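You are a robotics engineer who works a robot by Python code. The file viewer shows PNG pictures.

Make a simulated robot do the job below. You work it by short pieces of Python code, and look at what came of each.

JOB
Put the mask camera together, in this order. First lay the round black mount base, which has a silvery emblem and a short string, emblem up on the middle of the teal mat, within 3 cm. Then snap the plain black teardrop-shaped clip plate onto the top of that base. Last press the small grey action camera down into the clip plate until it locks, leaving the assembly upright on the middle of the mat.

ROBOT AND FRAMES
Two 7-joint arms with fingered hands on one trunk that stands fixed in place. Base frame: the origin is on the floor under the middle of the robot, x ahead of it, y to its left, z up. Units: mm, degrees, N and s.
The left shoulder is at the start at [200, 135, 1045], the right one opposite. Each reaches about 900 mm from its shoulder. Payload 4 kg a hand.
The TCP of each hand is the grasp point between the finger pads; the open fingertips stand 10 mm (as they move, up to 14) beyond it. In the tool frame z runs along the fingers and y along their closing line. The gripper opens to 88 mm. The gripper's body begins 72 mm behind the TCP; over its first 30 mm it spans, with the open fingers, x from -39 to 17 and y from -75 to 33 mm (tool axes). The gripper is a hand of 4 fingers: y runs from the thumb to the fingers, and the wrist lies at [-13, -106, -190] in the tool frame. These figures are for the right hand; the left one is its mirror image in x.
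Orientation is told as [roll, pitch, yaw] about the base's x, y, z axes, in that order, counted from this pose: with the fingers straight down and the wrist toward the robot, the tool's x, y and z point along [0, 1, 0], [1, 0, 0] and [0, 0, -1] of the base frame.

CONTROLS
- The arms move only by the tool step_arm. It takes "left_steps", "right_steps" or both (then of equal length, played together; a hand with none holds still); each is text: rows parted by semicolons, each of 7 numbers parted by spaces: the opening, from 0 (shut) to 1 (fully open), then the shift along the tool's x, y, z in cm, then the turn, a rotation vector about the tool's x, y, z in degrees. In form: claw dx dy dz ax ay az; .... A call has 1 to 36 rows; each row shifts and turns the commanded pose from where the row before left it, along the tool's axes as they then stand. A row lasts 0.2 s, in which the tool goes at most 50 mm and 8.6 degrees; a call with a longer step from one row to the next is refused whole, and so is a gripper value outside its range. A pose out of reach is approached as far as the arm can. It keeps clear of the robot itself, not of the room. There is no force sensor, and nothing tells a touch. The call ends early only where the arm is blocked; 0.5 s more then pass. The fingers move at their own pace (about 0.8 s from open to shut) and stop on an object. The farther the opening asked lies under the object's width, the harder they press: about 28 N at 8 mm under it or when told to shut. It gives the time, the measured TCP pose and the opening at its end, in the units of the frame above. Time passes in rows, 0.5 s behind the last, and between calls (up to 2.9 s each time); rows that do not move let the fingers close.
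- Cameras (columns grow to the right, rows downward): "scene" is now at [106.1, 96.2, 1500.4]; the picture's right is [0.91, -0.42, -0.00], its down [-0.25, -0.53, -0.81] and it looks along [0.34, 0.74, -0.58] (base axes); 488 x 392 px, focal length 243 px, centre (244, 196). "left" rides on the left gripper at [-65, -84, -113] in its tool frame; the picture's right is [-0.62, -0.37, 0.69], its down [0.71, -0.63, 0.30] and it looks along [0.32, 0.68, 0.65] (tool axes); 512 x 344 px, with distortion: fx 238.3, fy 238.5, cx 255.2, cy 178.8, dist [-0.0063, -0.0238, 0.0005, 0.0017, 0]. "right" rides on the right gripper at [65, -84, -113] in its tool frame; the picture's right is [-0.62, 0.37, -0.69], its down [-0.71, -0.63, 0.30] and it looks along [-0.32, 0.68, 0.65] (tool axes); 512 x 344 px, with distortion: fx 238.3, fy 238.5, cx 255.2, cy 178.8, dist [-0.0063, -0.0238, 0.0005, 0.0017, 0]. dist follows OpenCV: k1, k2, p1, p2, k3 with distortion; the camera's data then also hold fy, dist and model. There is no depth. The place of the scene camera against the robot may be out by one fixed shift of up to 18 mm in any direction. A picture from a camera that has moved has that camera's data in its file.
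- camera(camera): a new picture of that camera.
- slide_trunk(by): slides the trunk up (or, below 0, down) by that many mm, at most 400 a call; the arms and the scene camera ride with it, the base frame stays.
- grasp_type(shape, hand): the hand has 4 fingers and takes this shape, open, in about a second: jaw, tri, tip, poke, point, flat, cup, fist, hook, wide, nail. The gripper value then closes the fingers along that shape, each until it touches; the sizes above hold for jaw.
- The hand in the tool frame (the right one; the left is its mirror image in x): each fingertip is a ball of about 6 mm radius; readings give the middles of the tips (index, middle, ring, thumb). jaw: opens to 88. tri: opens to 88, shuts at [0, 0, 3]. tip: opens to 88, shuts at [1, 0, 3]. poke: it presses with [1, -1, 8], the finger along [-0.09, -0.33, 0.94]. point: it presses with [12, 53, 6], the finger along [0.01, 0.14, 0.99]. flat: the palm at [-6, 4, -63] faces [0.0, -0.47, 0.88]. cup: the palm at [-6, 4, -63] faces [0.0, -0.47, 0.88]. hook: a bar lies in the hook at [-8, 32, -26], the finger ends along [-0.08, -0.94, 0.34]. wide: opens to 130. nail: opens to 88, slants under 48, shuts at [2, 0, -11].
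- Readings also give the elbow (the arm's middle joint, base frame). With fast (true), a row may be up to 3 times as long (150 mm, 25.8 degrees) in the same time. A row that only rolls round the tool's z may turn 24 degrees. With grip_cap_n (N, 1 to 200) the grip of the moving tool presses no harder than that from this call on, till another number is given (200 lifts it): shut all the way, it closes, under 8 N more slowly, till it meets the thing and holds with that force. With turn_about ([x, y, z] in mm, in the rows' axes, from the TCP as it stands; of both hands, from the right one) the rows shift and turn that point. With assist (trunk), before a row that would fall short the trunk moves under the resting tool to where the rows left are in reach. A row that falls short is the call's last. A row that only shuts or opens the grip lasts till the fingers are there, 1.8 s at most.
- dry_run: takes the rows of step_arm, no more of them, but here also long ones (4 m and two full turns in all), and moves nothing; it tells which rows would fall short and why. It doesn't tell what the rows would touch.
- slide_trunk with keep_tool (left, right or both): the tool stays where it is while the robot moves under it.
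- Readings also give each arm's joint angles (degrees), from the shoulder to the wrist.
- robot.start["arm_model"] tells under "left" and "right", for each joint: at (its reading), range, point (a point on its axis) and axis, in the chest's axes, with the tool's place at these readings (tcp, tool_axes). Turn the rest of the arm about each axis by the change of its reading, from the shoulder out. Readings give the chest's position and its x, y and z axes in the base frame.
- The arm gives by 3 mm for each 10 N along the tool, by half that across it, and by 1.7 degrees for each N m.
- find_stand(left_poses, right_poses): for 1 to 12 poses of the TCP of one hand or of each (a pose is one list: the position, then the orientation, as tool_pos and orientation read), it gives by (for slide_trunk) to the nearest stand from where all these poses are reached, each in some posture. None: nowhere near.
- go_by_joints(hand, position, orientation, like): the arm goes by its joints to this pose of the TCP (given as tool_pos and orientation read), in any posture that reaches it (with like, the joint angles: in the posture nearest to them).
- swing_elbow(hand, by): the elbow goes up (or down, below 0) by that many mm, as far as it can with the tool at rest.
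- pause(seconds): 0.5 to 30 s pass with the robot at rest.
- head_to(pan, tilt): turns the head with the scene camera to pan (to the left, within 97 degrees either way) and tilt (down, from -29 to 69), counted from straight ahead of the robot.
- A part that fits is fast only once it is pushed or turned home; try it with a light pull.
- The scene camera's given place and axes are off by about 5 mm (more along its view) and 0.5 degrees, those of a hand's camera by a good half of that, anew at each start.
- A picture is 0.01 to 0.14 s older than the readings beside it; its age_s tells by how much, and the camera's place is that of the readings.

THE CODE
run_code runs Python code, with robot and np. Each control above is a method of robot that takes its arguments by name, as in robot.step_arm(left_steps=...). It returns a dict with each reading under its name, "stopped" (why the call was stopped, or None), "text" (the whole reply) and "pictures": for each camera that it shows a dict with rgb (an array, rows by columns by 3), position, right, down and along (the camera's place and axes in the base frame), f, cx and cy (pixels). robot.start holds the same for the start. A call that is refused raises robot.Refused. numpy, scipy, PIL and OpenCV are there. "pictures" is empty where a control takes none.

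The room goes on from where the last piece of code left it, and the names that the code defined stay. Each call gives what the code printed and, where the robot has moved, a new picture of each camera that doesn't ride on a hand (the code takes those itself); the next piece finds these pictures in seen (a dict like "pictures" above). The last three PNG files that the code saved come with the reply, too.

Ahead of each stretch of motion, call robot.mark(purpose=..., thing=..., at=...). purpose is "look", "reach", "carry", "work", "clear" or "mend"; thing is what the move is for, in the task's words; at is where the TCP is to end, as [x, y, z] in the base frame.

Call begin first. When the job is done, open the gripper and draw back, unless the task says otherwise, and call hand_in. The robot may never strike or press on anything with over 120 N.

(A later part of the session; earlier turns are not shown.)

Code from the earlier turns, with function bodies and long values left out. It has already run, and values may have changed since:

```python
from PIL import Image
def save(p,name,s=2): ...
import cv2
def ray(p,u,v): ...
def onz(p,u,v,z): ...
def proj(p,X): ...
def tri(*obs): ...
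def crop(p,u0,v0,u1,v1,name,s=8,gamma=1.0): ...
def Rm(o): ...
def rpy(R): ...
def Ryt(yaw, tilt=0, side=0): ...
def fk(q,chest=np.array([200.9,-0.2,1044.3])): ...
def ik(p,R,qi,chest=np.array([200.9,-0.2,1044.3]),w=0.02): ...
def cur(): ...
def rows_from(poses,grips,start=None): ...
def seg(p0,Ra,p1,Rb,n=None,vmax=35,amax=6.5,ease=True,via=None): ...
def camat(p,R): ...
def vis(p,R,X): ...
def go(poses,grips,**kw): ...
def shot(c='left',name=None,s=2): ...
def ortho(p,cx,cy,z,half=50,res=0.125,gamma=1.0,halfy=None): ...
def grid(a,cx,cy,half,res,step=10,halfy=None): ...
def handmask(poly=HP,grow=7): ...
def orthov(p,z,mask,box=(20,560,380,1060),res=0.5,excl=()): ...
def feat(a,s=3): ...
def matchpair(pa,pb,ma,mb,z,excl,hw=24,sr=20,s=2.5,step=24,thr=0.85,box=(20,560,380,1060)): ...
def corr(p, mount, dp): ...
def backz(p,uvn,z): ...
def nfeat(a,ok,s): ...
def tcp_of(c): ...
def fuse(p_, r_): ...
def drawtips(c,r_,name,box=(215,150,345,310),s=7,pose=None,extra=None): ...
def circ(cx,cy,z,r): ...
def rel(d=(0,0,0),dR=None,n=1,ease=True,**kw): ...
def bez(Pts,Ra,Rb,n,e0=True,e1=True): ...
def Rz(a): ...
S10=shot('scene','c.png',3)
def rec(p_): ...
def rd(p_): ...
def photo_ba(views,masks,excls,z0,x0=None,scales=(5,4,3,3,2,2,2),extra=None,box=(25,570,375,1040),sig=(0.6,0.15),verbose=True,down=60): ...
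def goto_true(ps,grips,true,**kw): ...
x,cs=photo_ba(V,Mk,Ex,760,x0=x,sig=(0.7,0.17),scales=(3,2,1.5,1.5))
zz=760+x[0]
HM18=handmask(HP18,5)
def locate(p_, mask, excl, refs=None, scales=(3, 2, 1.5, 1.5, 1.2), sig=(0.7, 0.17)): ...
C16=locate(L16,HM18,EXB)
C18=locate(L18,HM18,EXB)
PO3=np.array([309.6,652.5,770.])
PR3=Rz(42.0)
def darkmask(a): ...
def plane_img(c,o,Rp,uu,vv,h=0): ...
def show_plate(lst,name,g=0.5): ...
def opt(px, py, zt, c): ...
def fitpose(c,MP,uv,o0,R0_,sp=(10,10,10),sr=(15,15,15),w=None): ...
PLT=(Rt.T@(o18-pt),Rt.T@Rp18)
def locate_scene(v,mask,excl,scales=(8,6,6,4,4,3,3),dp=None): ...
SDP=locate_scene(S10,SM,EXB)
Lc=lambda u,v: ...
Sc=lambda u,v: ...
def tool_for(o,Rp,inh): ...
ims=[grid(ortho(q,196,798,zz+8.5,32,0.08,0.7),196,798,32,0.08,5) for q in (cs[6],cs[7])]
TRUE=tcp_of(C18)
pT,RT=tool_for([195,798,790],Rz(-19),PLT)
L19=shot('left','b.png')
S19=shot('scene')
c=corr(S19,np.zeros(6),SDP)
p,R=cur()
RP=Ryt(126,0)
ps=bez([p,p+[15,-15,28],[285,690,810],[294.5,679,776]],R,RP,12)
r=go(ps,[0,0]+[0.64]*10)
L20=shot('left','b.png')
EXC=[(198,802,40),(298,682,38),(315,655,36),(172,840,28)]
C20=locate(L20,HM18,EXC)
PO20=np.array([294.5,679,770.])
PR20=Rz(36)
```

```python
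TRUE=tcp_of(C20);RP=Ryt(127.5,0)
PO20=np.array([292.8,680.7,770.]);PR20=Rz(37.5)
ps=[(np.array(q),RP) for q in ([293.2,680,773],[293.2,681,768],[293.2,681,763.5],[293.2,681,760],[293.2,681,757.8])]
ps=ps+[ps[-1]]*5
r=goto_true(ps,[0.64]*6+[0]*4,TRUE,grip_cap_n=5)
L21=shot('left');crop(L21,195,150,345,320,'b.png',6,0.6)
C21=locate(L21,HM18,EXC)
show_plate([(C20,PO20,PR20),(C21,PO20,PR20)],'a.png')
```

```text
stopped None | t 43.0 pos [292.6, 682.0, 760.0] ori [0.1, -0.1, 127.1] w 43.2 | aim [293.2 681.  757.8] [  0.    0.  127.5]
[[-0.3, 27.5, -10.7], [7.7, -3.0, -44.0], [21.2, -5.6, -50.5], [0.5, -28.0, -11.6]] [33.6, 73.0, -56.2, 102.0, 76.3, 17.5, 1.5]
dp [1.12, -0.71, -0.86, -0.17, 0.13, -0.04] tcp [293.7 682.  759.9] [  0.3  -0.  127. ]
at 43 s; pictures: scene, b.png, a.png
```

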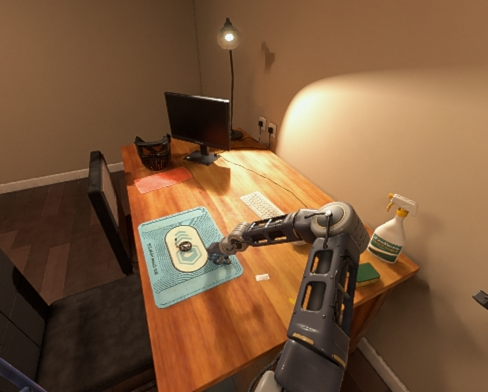

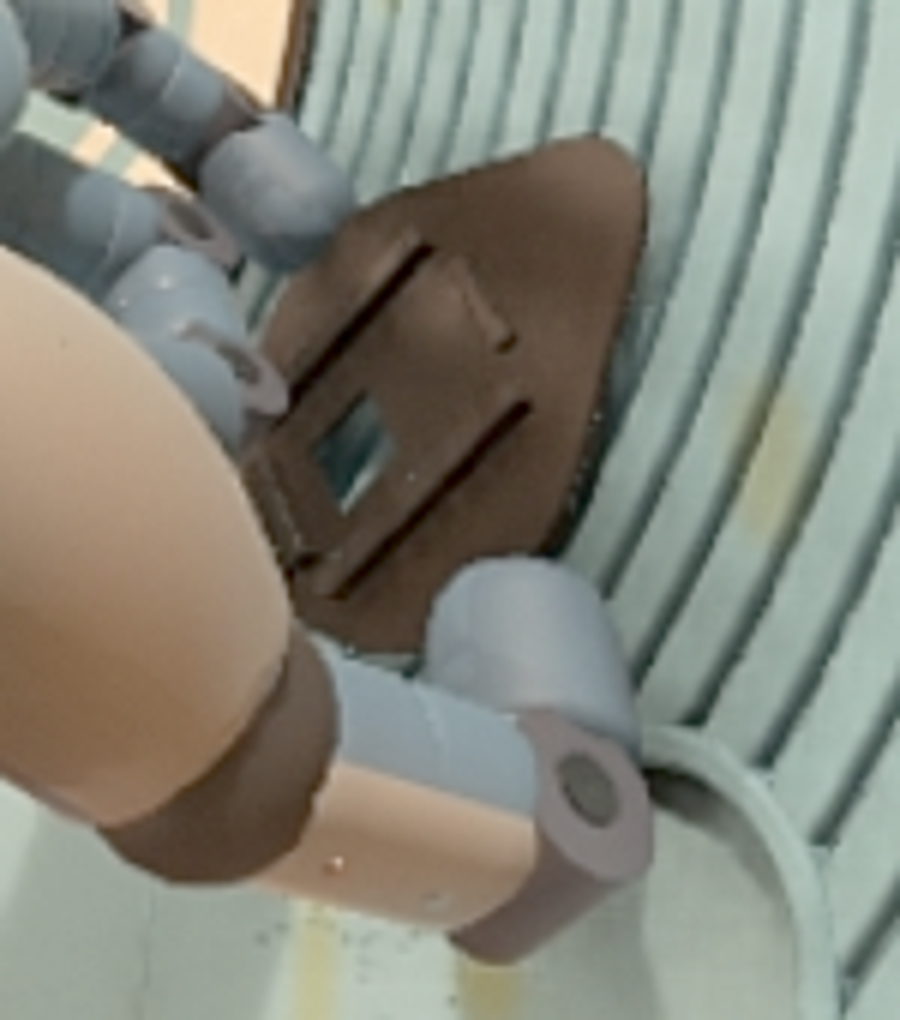

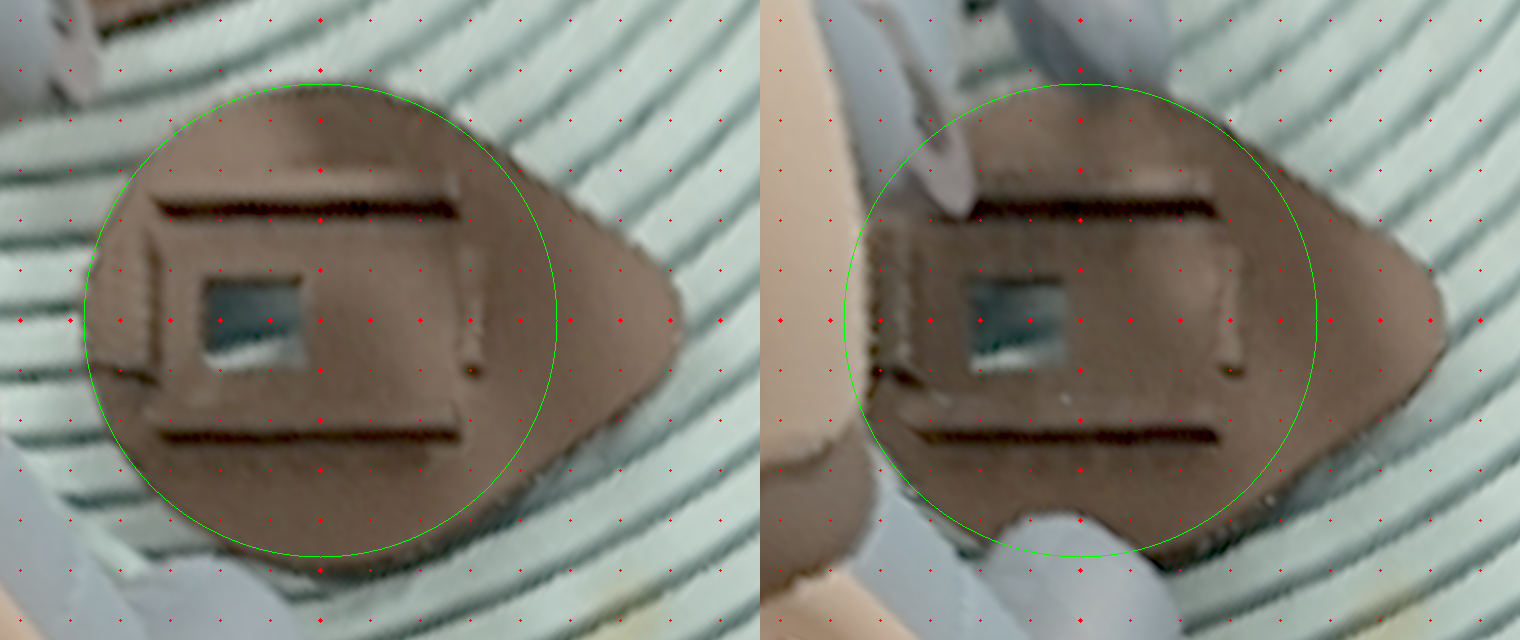

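```python
robot.mark(purpose='carry',thing='teardrop clip plate',at=[195,798,769])
pt,Rt=tcp_of(C21);PLT0=(Rt.T@(PO20-pt),Rt.T@PR20);print(PLT0[0])
TRUE=(np.array([293.5,681.5,757.8]),RP)
R1=Ryt(80,0)
ps=[(np.array([293.5,681.5,z]),RP) for z in (761,765)]+bez([[293.5,681.5,765],[285,691,767],[245,738,767],[234,751,767]],RP,R1,9)
r=goto_true(ps,0,TRUE)
L22=shot('left','c.png');crop(L22,195,150,345,320,'b.png',6,0.6)
EXD=[(198,802,40),(315,655,36),(172,840,28)]
C22=locate(L22,HM18,EXD)
pt,Rt=tcp_of(C22)
show_plate([(C21,PO20,PR20),(C22,pt+Rt@PLT0[0],Rt@PLT0[1])],'a.png')
```

```text
[  1.6  -0.5 -10. ]
stopped None | t 45.8 pos [234.7, 749.9, 766.6] ori [0.0, 0.2, 79.6] w 10.7 | aim [234. 751. 767.] [ 0.  0. 80.]
[[-3.3, 4.7, -10.1], [7.0, -2.7, -38.9], [20.7, -5.7, -46.0], [-0.2, -17.5, -11.9]] [53.4, 75.6, -58.2, 93.5, 120.0, 46.9, -87.2]
dp [-0.16, -0.13, 0.19, -0.01, -0.12, -0.01] tcp [234.5 750.3 766.4] [-0.1  0.2 79.6]
at 46 s; pictures: scene, c.png, b.png, a.png
```

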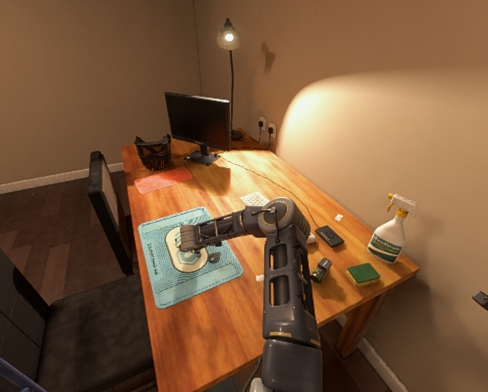

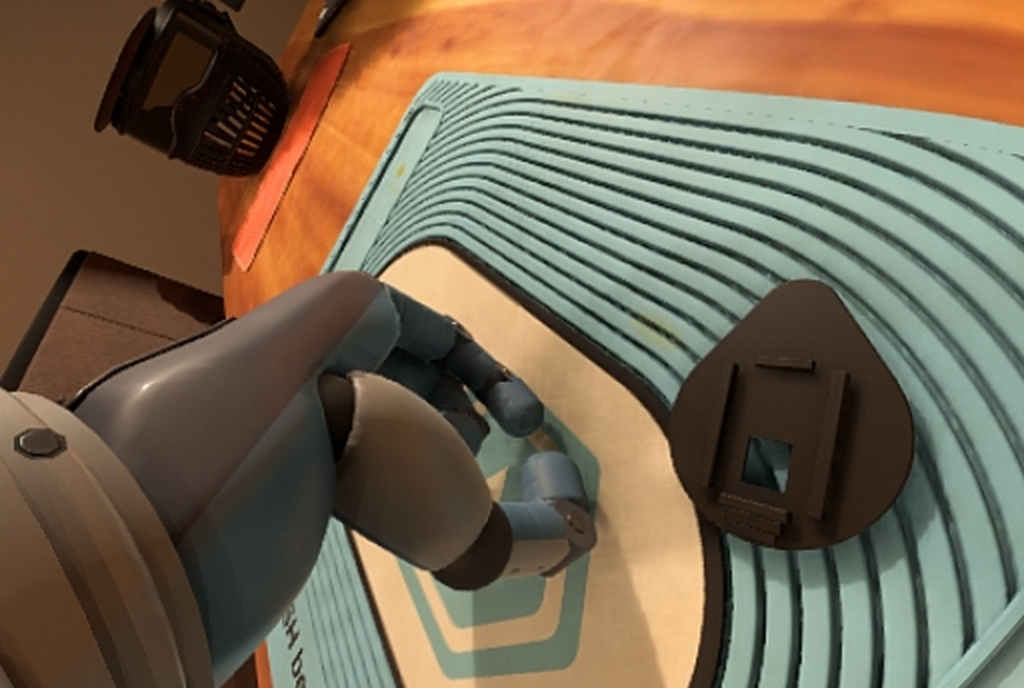

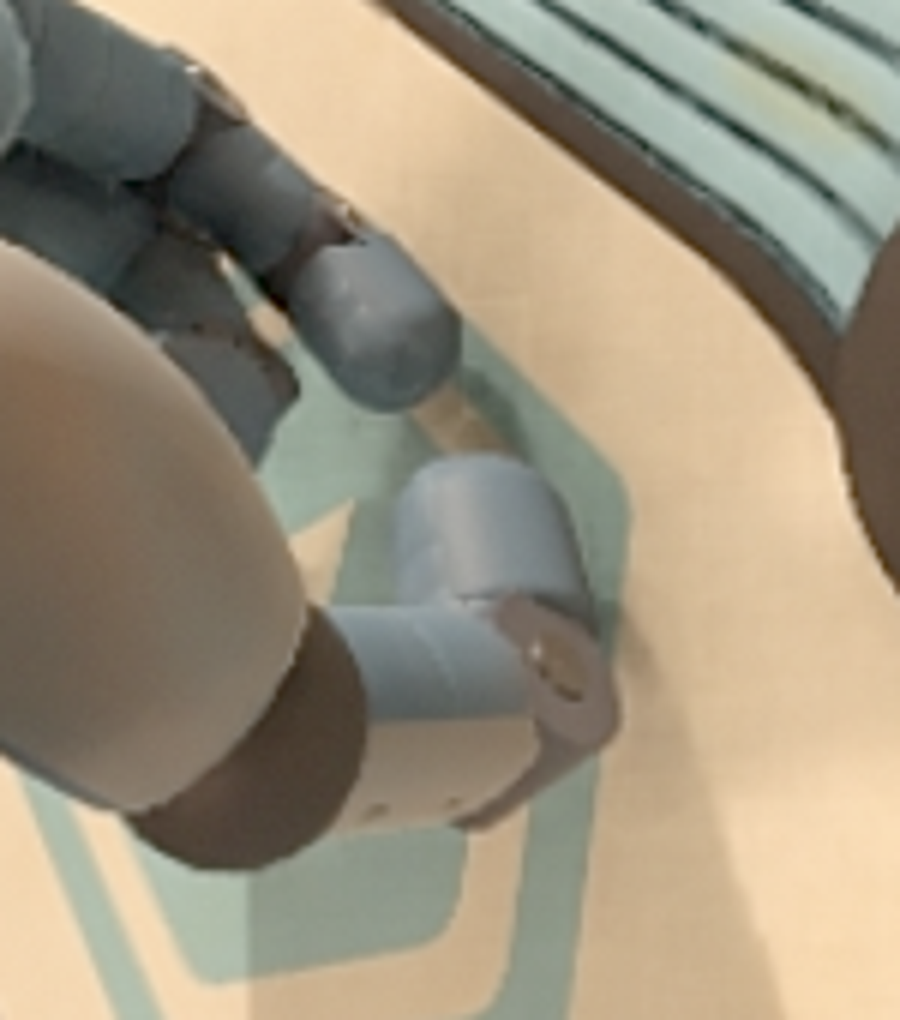

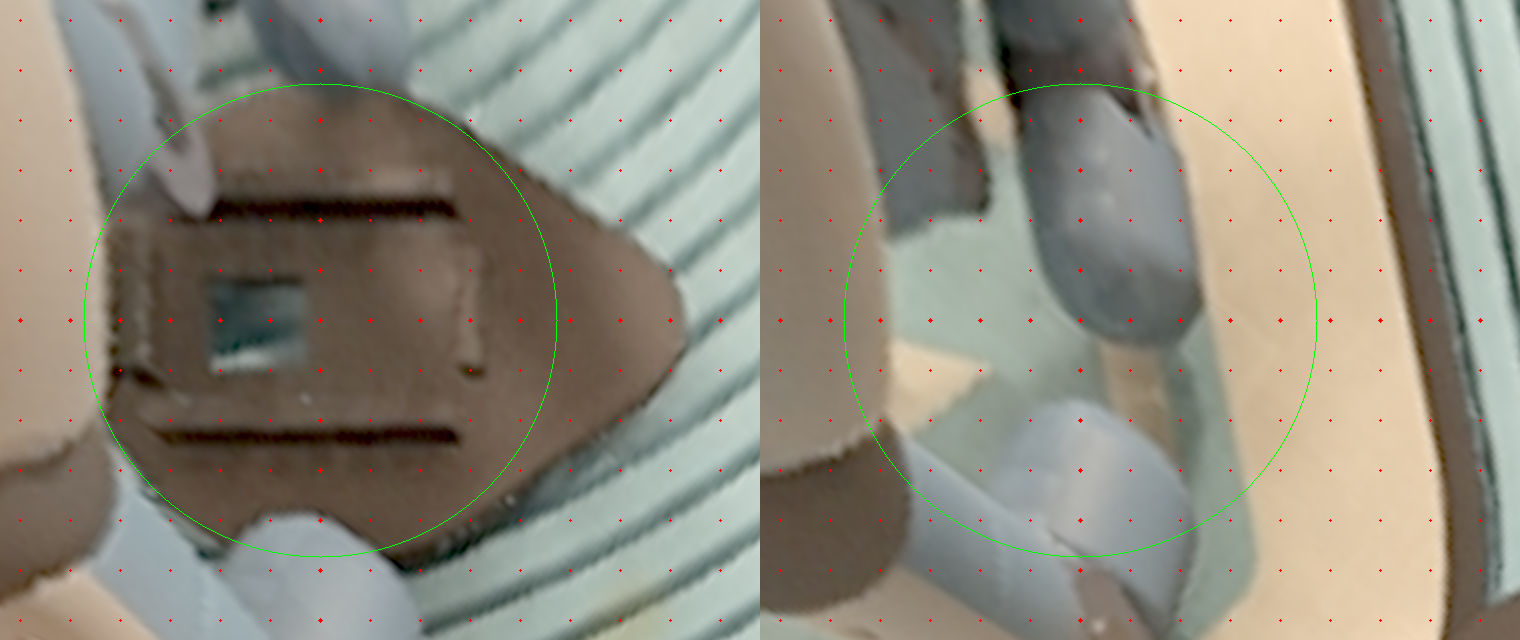

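```python
crop(L22,325,130,470,285,'a.png',7,0.45)
c0=onz(C22,788/2,436/2,769.7);t0=onz(C22,806/2,280/2,769.7);print(c0,t0,C22['position'])
PO22=c0;PR22=Rz(np.degrees(np.arctan2(*(t0-c0)[[1,0]])))
print(np.degrees(np.arctan2(*(t0-c0)[[1,0]])))
show_plate([(C20,PO20,PR20),(C22,PO22,PR22)],'b.png',0.45)
# desk height from the wood grain
def deskscore(ca,cb,box):
    out=[]
    for z in np.arange(756,768,1.0):
        A,oa,_,_=orthov(ca,z,HM18,box=box);B,ob,_,_=orthov(cb,z,HM18,box=box);ok=oa&ob
        fa=nfeat(A,ok,2.5)[...,0];fb=nfeat(B,ok,2.5)[...,0];m=cv2.erode(ok.astype(np.uint8),np.ones((15,15),np.uint8))>0
        out.append(round(float(np.corrcoef(fa[m],fb[m])[0,1]),2) if m.sum()>500 else None)
    return out
for ca,cb in ((cs[1],C16),(cs[1],cs[7]),(cs[2],C16),(C22,C16),(cs[0],C16),(cs[1],C20)):
    print(deskscore(ca,cb,(370,620,480,860)))
```

```text
[279.1 693.8 769.7] [310.6 712.3 769.7] [280.2 656.2 883.3]
30.433265395496644
[-0.09, 0.11, 0.34, 0.58, 0.79, 0.93, 0.97, 0.91, 0.76, 0.54, 0.3, 0.06]
[0.24, 0.44, 0.63, 0.8, 0.92, 0.98, 0.97, 0.88, 0.74, 0.55, 0.34, 0.13]
[0.18, 0.35, 0.52, 0.69, 0.83, 0.93, 0.99, 0.98, 0.9, 0.74, None, None]
[-0.3, -0.18, 0.03, 0.31, 0.6, 0.84, 0.94, 0.88, 0.59, 0.16, -0.17, -0.27]
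[None, None, None, None, None, None, None, None, None, None, None, None]
[0.25, 0.44, 0.62, 0.79, 0.91, 0.97, 0.97, 0.9, 0.78, 0.61, 0.41, 0.21]
at 46 s; pictures: a.png, b.png
```

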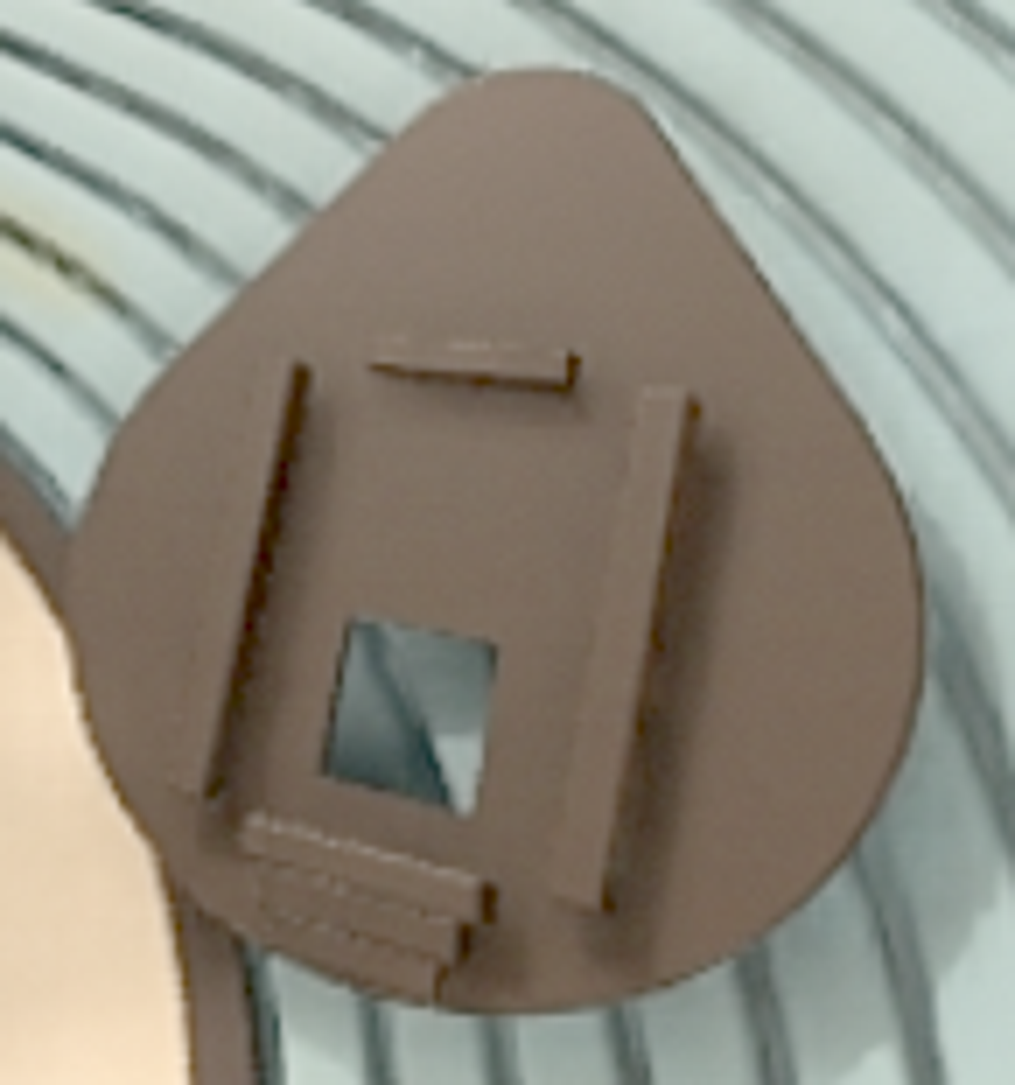

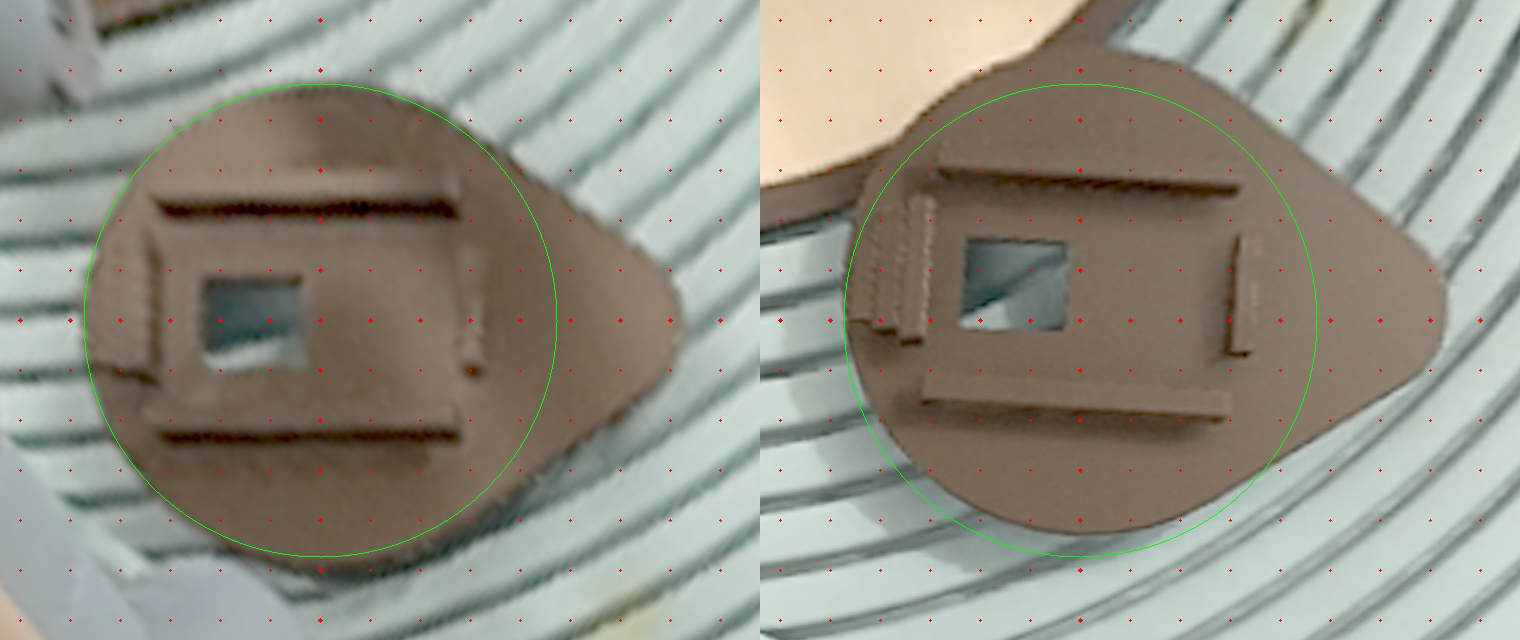

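```python
robot.mark(purpose='mend',thing='teardrop clip plate',at=[278,696.5,763])
PO22=np.array([277.8,696.5,769.8]);PR22=Rz(27)
TRUE=tcp_of(C22);RP=Ryt(117,0)
ps=bez([TRUE[0],TRUE[0]+[8,-10,16],[274,701,785],[277.8,696.5,771]],TRUE[1],RP,8)
r=goto_true(ps,0.37,TRUE)
L23=shot('left');C23=locate(L23,HM18,EXD+[(282,698,38)])
drawtips(C23,rd(L23),'b.png',box=(205,150,345,320),s=6)
show_plate([(C22,PO22,PR22),(C23,PO22,PR22)],'a.png',0.45)
pt,Rt=tcp_of(C23);print([PR22.T@(pt+Rt@t-PO22) for t in np.array(r['left_fingertips'])[[0,3]]])
```

```text
stopped None | t 48.3 pos [278.0, 697.2, 772.2] ori [-0.1, -0.1, 117.3] w 31.6 | aim [277.8 696.5 771. ] [  0.   0. 117.]
[[-1.6, 22.5, -10.2], [8.3, -3.4, -38.6], [21.6, -6.0, -46.7], [-1.1, -23.0, -10.3]] [43.1, 64.7, -46.6, 102.9, 99.9, 10.3, -39.5]
dp [1.48, -0.01, -0.34, -0.15, 0.07, 0.15] tcp [278.6 697.1 772.6] [  0.    0.  117.5]
[array([ 2.4, 22.7, 13. ]), array([  2.3, -22.8,  13.1])]
at 48 s; pictures: scene, b.png, a.png
```

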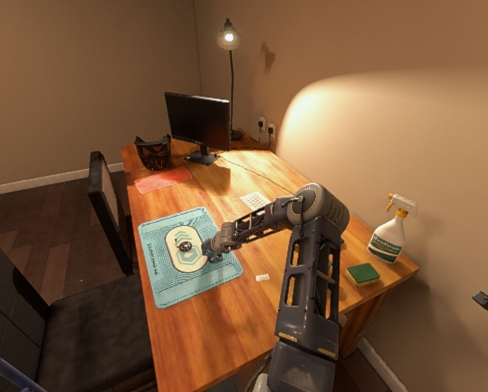

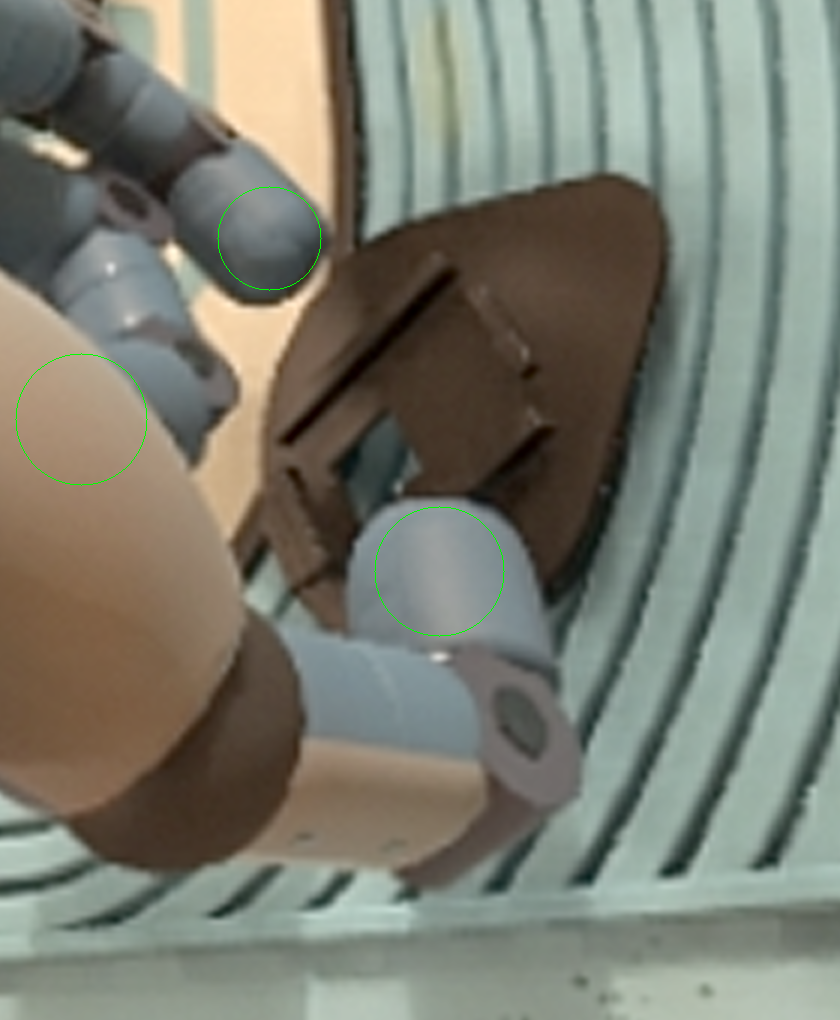

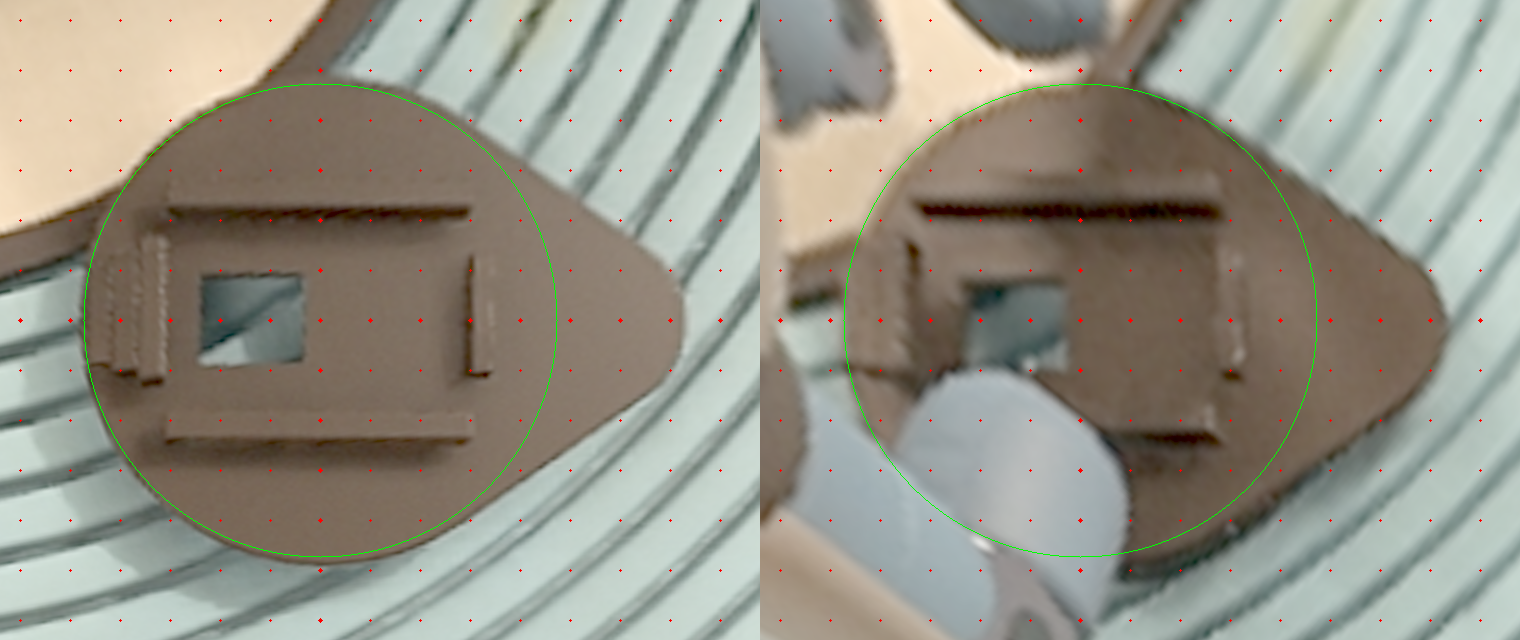

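```python
TRUE=tcp_of(C23);p0=TRUE[0]-0.7*PR22[:,0]
ps=[(p0+[0,0,dz],RP) for dz in (-2,-5,-7.5,-9.3)]
ps=ps+[ps[-1]]*4
r=goto_true(ps,[0.32]*4+[0]*4,TRUE,grip_cap_n=5)
L24=shot('left');C24=locate(L24,HM18,EXD+[(282,698,38)])
drawtips(C24,rd(L24),'b.png',box=(205,150,345,320),s=6)
show_plate([(C23,PO22,PR22),(C24,PO22,PR22)],'a.png',0.45)
pt,Rt=tcp_of(C24);print([PR22.T@(pt+Rt@t-PO22) for t in np.array(r['left_fingertips'])[[0,3]]])
```

```text
stopped None | t 50.7 pos [277.1, 697.4, 763.8] ori [0.1, -0.2, 116.7] w 21.5 | aim [278.  696.8 763.3] [  0.   0. 117.]
[[-1.5, 16.2, -10.6], [6.9, -3.0, -44.6], [20.8, -5.3, -50.1], [-1.5, -17.7, -12.3]] [42.2, 66.9, -48.1, 102.7, 104.8, 12.2, -43.2]
dp [1.09, -0.12, 0.62, -0.09, 0.01, 0.05] tcp [277.5 697.1 764.6] [  0.1  -0.1 116.7]
[array([ 1.6, 16.8,  5.4]), array([  1.4, -17.1,   7.1])]
at 51 s; pictures: scene, b.png, a.png
```

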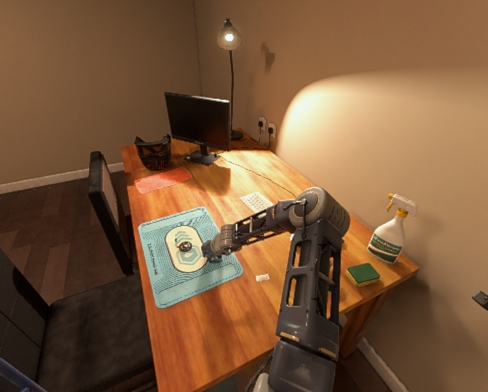

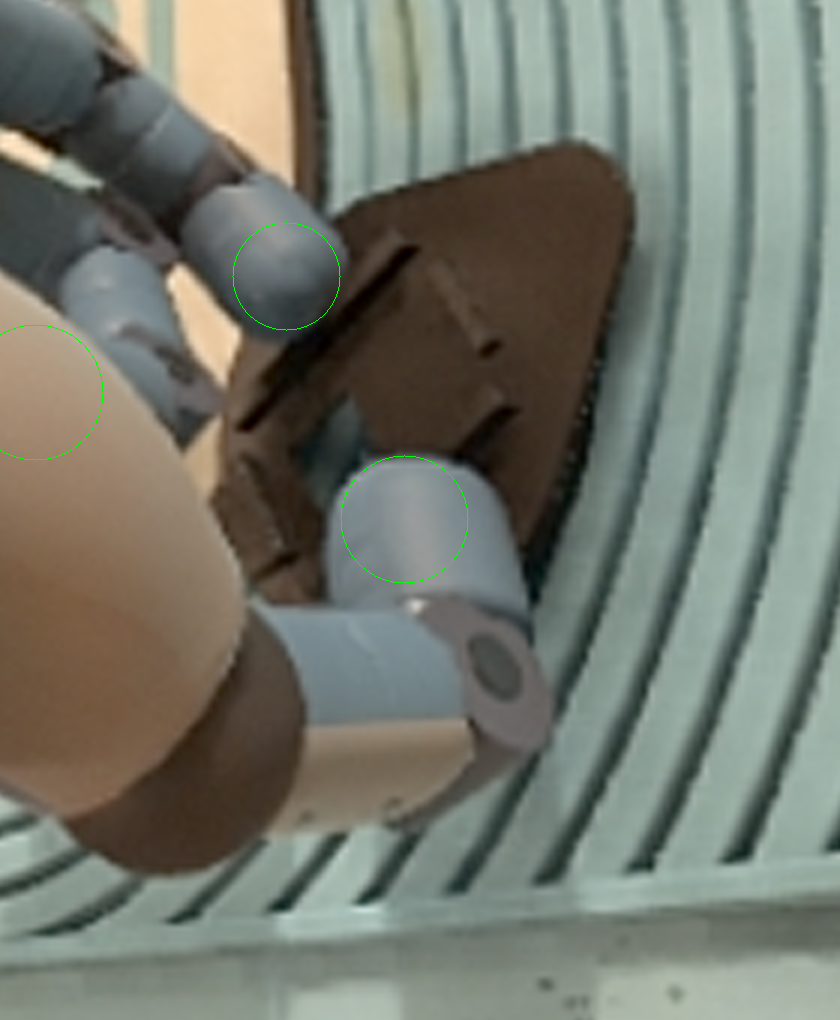

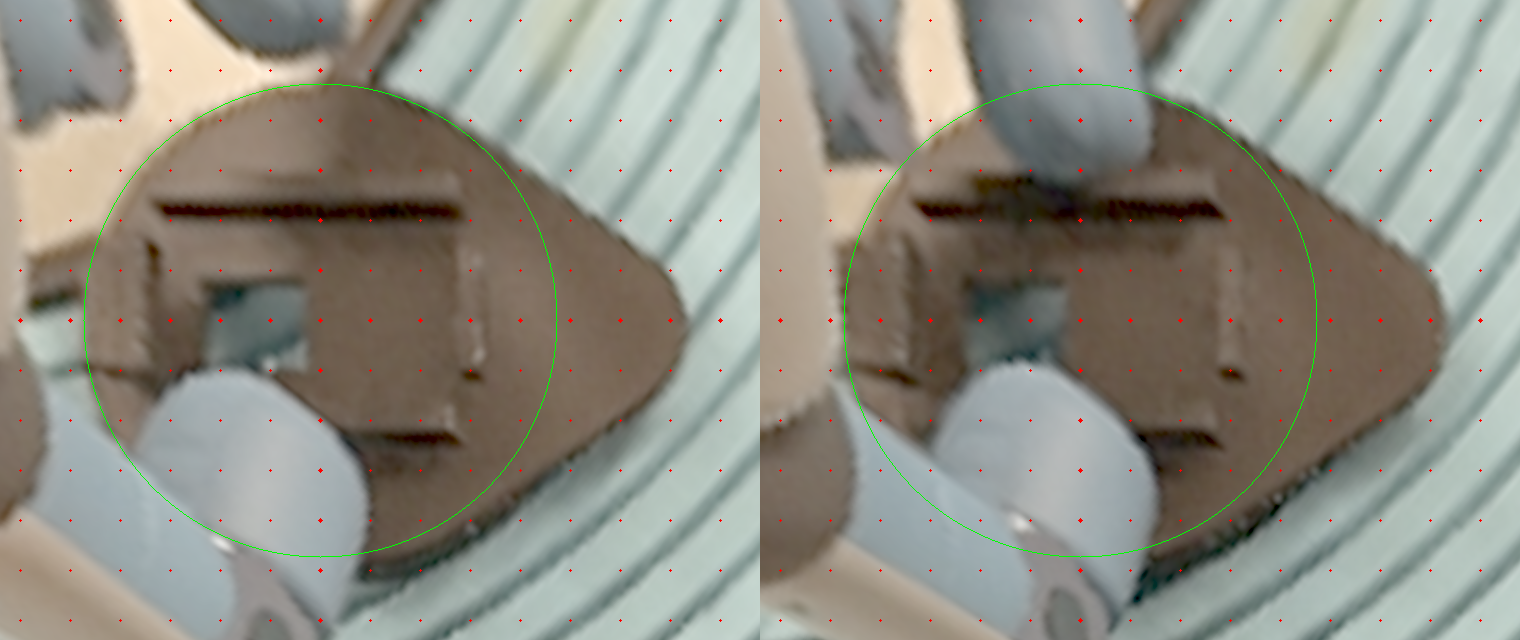

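```python
robot.mark(purpose='carry',thing='teardrop clip plate',at=[195,798,773])
pt,Rt=tcp_of(C24);PLT0=(Rt.T@(PO22-pt),Rt.T@PR22);print(PLT0[0])
ps=rel((0,0,10),n=3)
r=go(ps,0);print(r['left_fingertips'])
L25=shot('left');C25=locate(L25,HM18,EXD+[(282,698,42)])
pt,Rt=tcp_of(C25)
drawtips(C25,rd(L25),'b.png',box=(205,150,345,320),s=6)
show_plate([(C24,PO22,PR22),(C25,pt+Rt@PLT0[0],Rt@PLT0[1])],'a.png',0.45)
```

```text
[ 0.  -0.6 -5.2]
stopped None | t 51.8 pos [276.8, 698.1, 773.7] ori [0.1, -0.1, 116.7] w 20.7 | aim [277.1 697.4 773.8] [  0.1  -0.2 116.7]
[[-1.5, 16.2, -10.6], [7.0, -2.9, -47.7], [20.6, -5.4, -54.2], [-1.4, -19.2, -11.2]]
dp [1.08, -0.94, -0.14, -0.1, 0.03, 0.06] tcp [277.7 697.  773. ] [  0.2   0.  116.8]
at 52 s; pictures: scene, b.png, a.png
```

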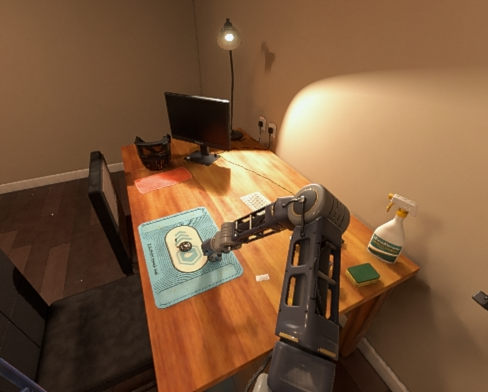

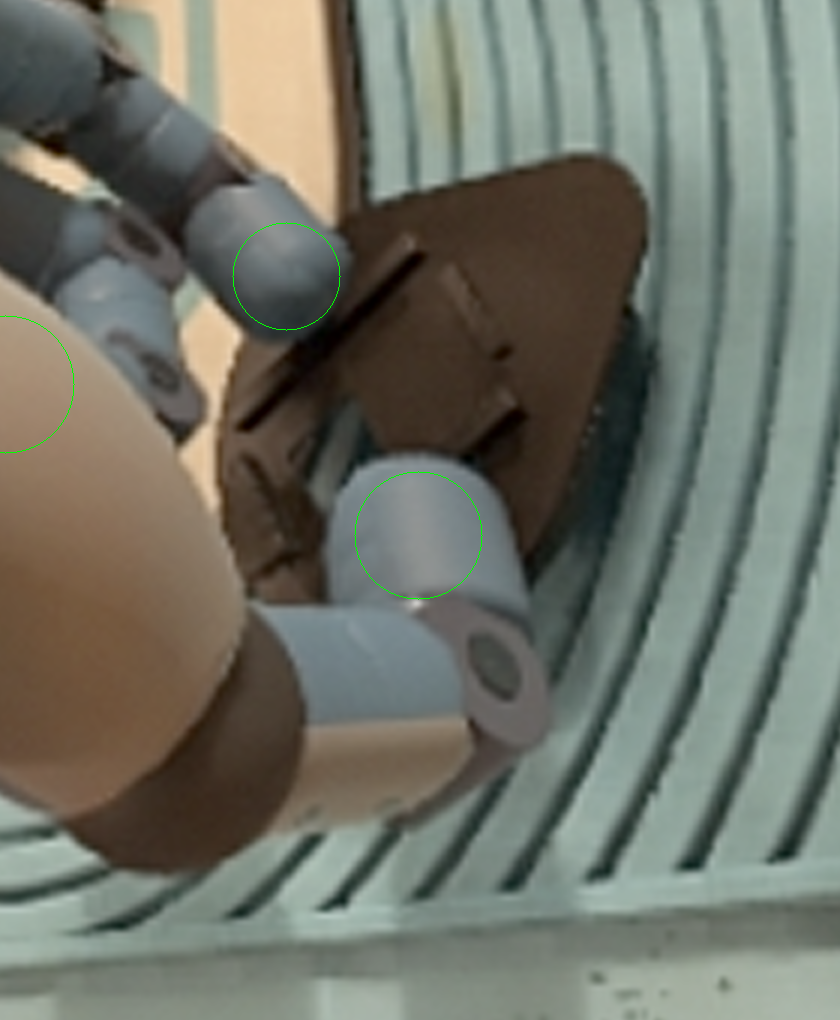

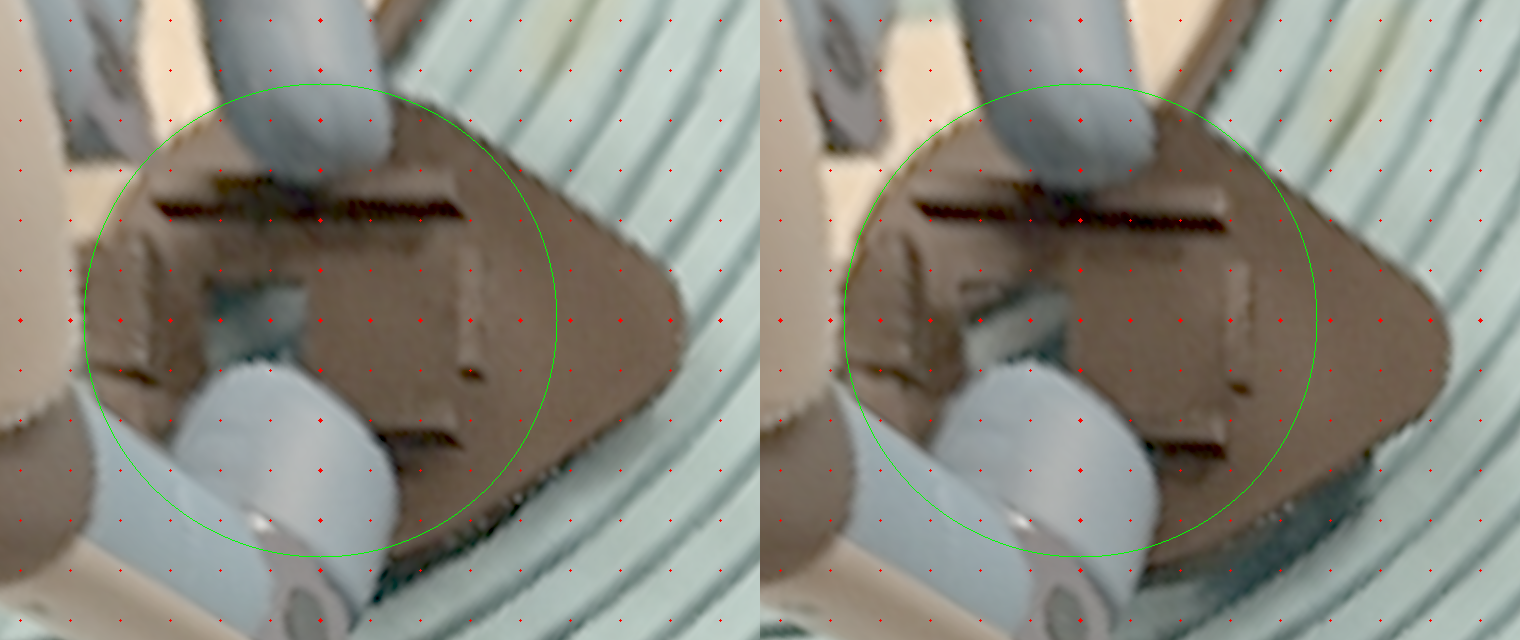

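```python
TRUE=tcp_of(C25)
pT=np.array([195.2,798.6,778.5]);RT=Ryt(112,0)
ps=bez([TRUE[0],TRUE[0]+[-15,18,7],pT+[15,-18,3],pT],TRUE[1],RT,8)
r=goto_true(ps,0,TRUE)
L26=shot('left','c.png');C26=locate(L26,HM18,EXD)
pt,Rt=tcp_of(C26)
drawtips(C26,rd(L26),'b.png',box=(205,150,345,320),s=6,extra=[circ(195.2,798,773.2,22.7),circ(195.2,798,766,25.2)])
show_plate([(C24,PO22,PR22),(C26,pt+Rt@PLT0[0],Rt@PLT0[1])],'a.png',0.45)
```

```text
stopped None | t 53.6 pos [195.1, 799.0, 778.2] ori [0.0, -0.1, 112.0] w 20.7 | aim [195.2 798.6 778.5] [  0.   0. 112.]
[[-1.5, 16.2, -10.6], [7.0, -2.9, -47.7], [20.6, -5.4, -54.2], [-1.4, -19.2, -11.2]] [59.8, 71.9, -49.0, 81.1, 83.2, 20.3, -31.5]
dp [-0.37, -0.47, -0.17, -0.09, -0.04, 0.05] tcp [195.  798.5 777.2] [  0.  -0. 112.]
at 54 s; pictures: scene, c.png, b.png, a.png
```

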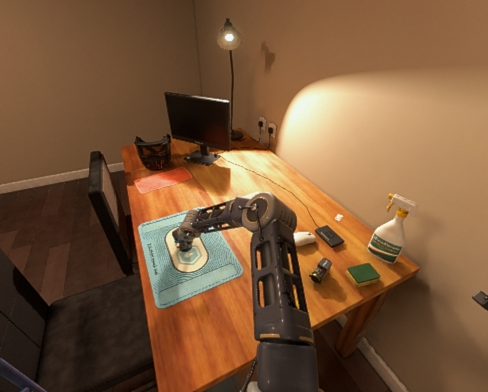

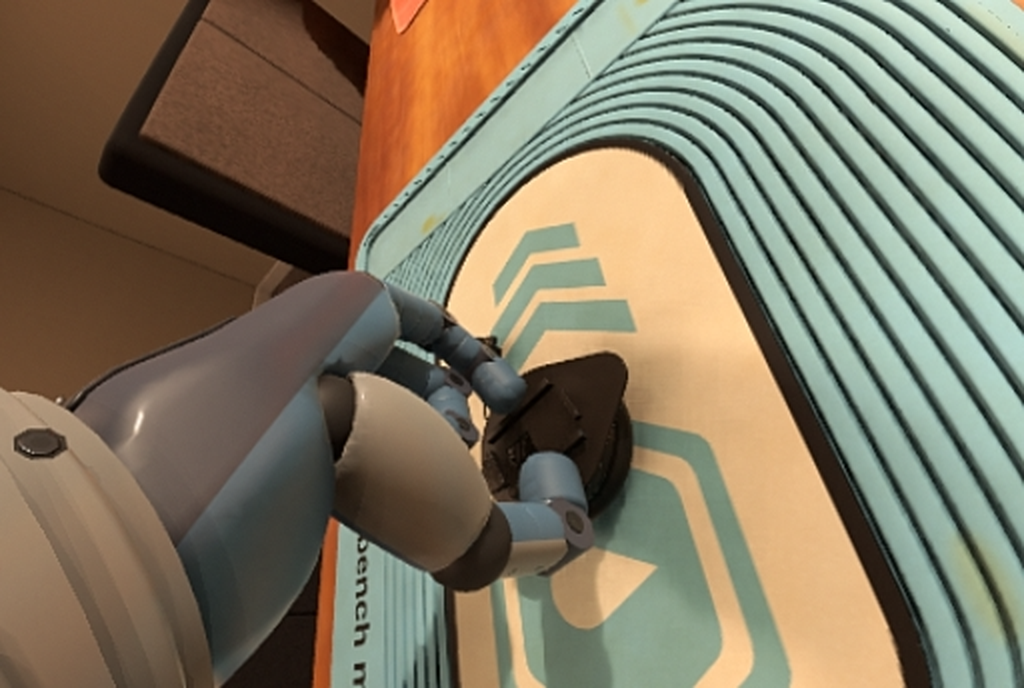

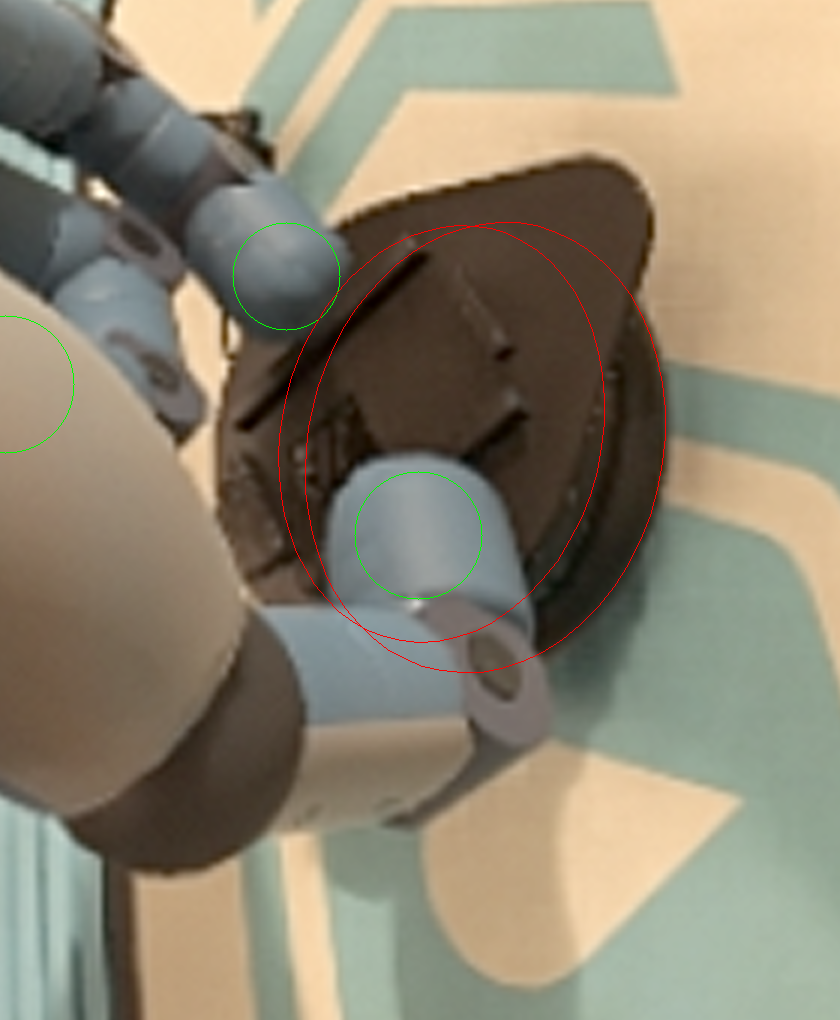

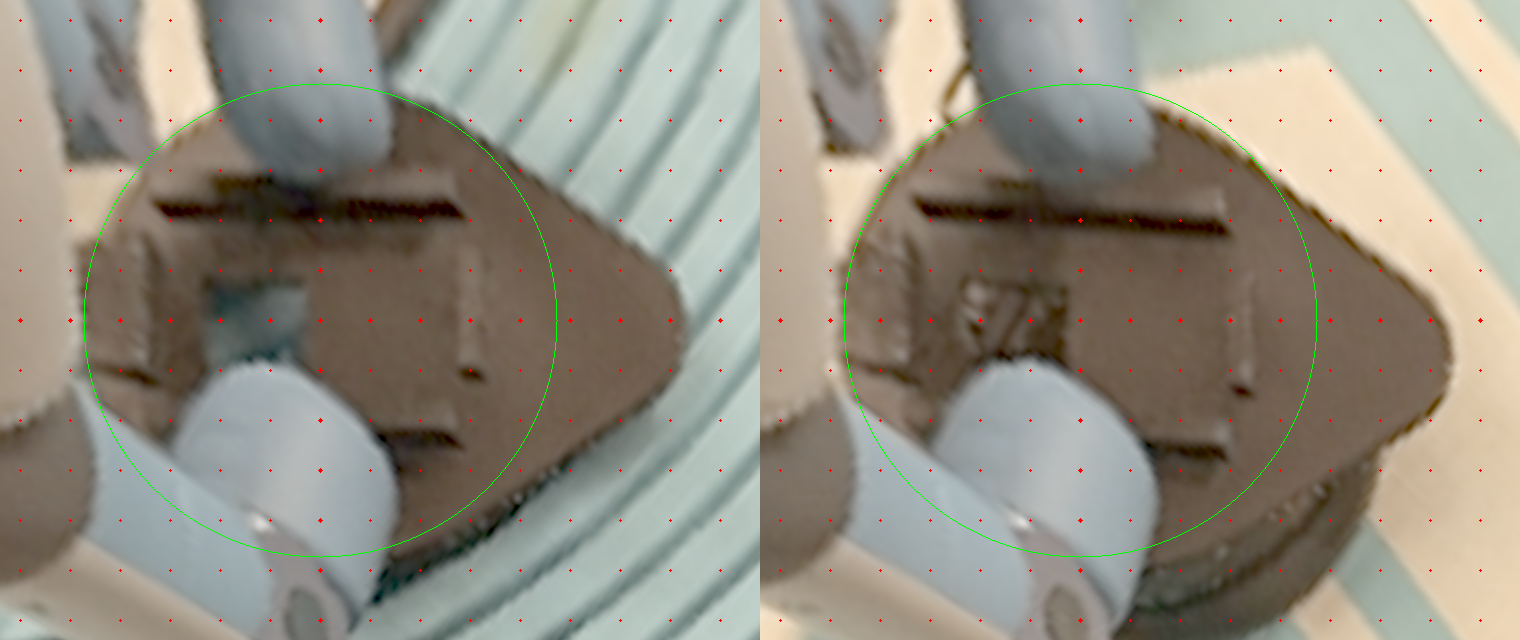

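```python
robot.mark(purpose='work',thing='teardrop clip plate',at=[195.1,798.6,772])
TRUE=tcp_of(C26);p0=np.array([195.0,798.6,0])
ps=[(p0+[0,0,z],RT) for z in (775.3,773.7,772,770,768,766.5,766.5)]
r=goto_true(ps,0,TRUE)
L27=shot('left','c.png');C27=locate(L27,HM18,EXD)
pt,Rt=tcp_of(C27)
drawtips(C27,rd(L27),'b.png',box=(205,150,345,320),s=6,extra=[circ(195.2,798,773.2,22.7),circ(195.2,798,766,25.2)])
show_plate([(C24,PO22,PR22),(C27,np.array([195.2,798,778]),Rz(22))],'a.png',0.45)
```

```text
stopped None | t 55.1 pos [194.0, 797.6, 773.7] ori [-0.1, -0.5, 112.1] w 22.0 | aim [195.  798.6 766.5] [  0.   0. 112.]
[[-1.5, 16.2, -10.6], [7.0, -2.9, -47.7], [20.6, -5.4, -54.2], [-1.1, -17.9, -11.8]] [60.4, 72.2, -48.0, 80.9, 84.4, 19.2, -32.9]
dp [0.19, 0.05, -0.73, -0.07, 0.0, -0.01] tcp [193.9 798.8 772.4] [ -0.1  -0.4 112.1]
at 55 s; pictures: scene, c.png, b.png, a.png
```

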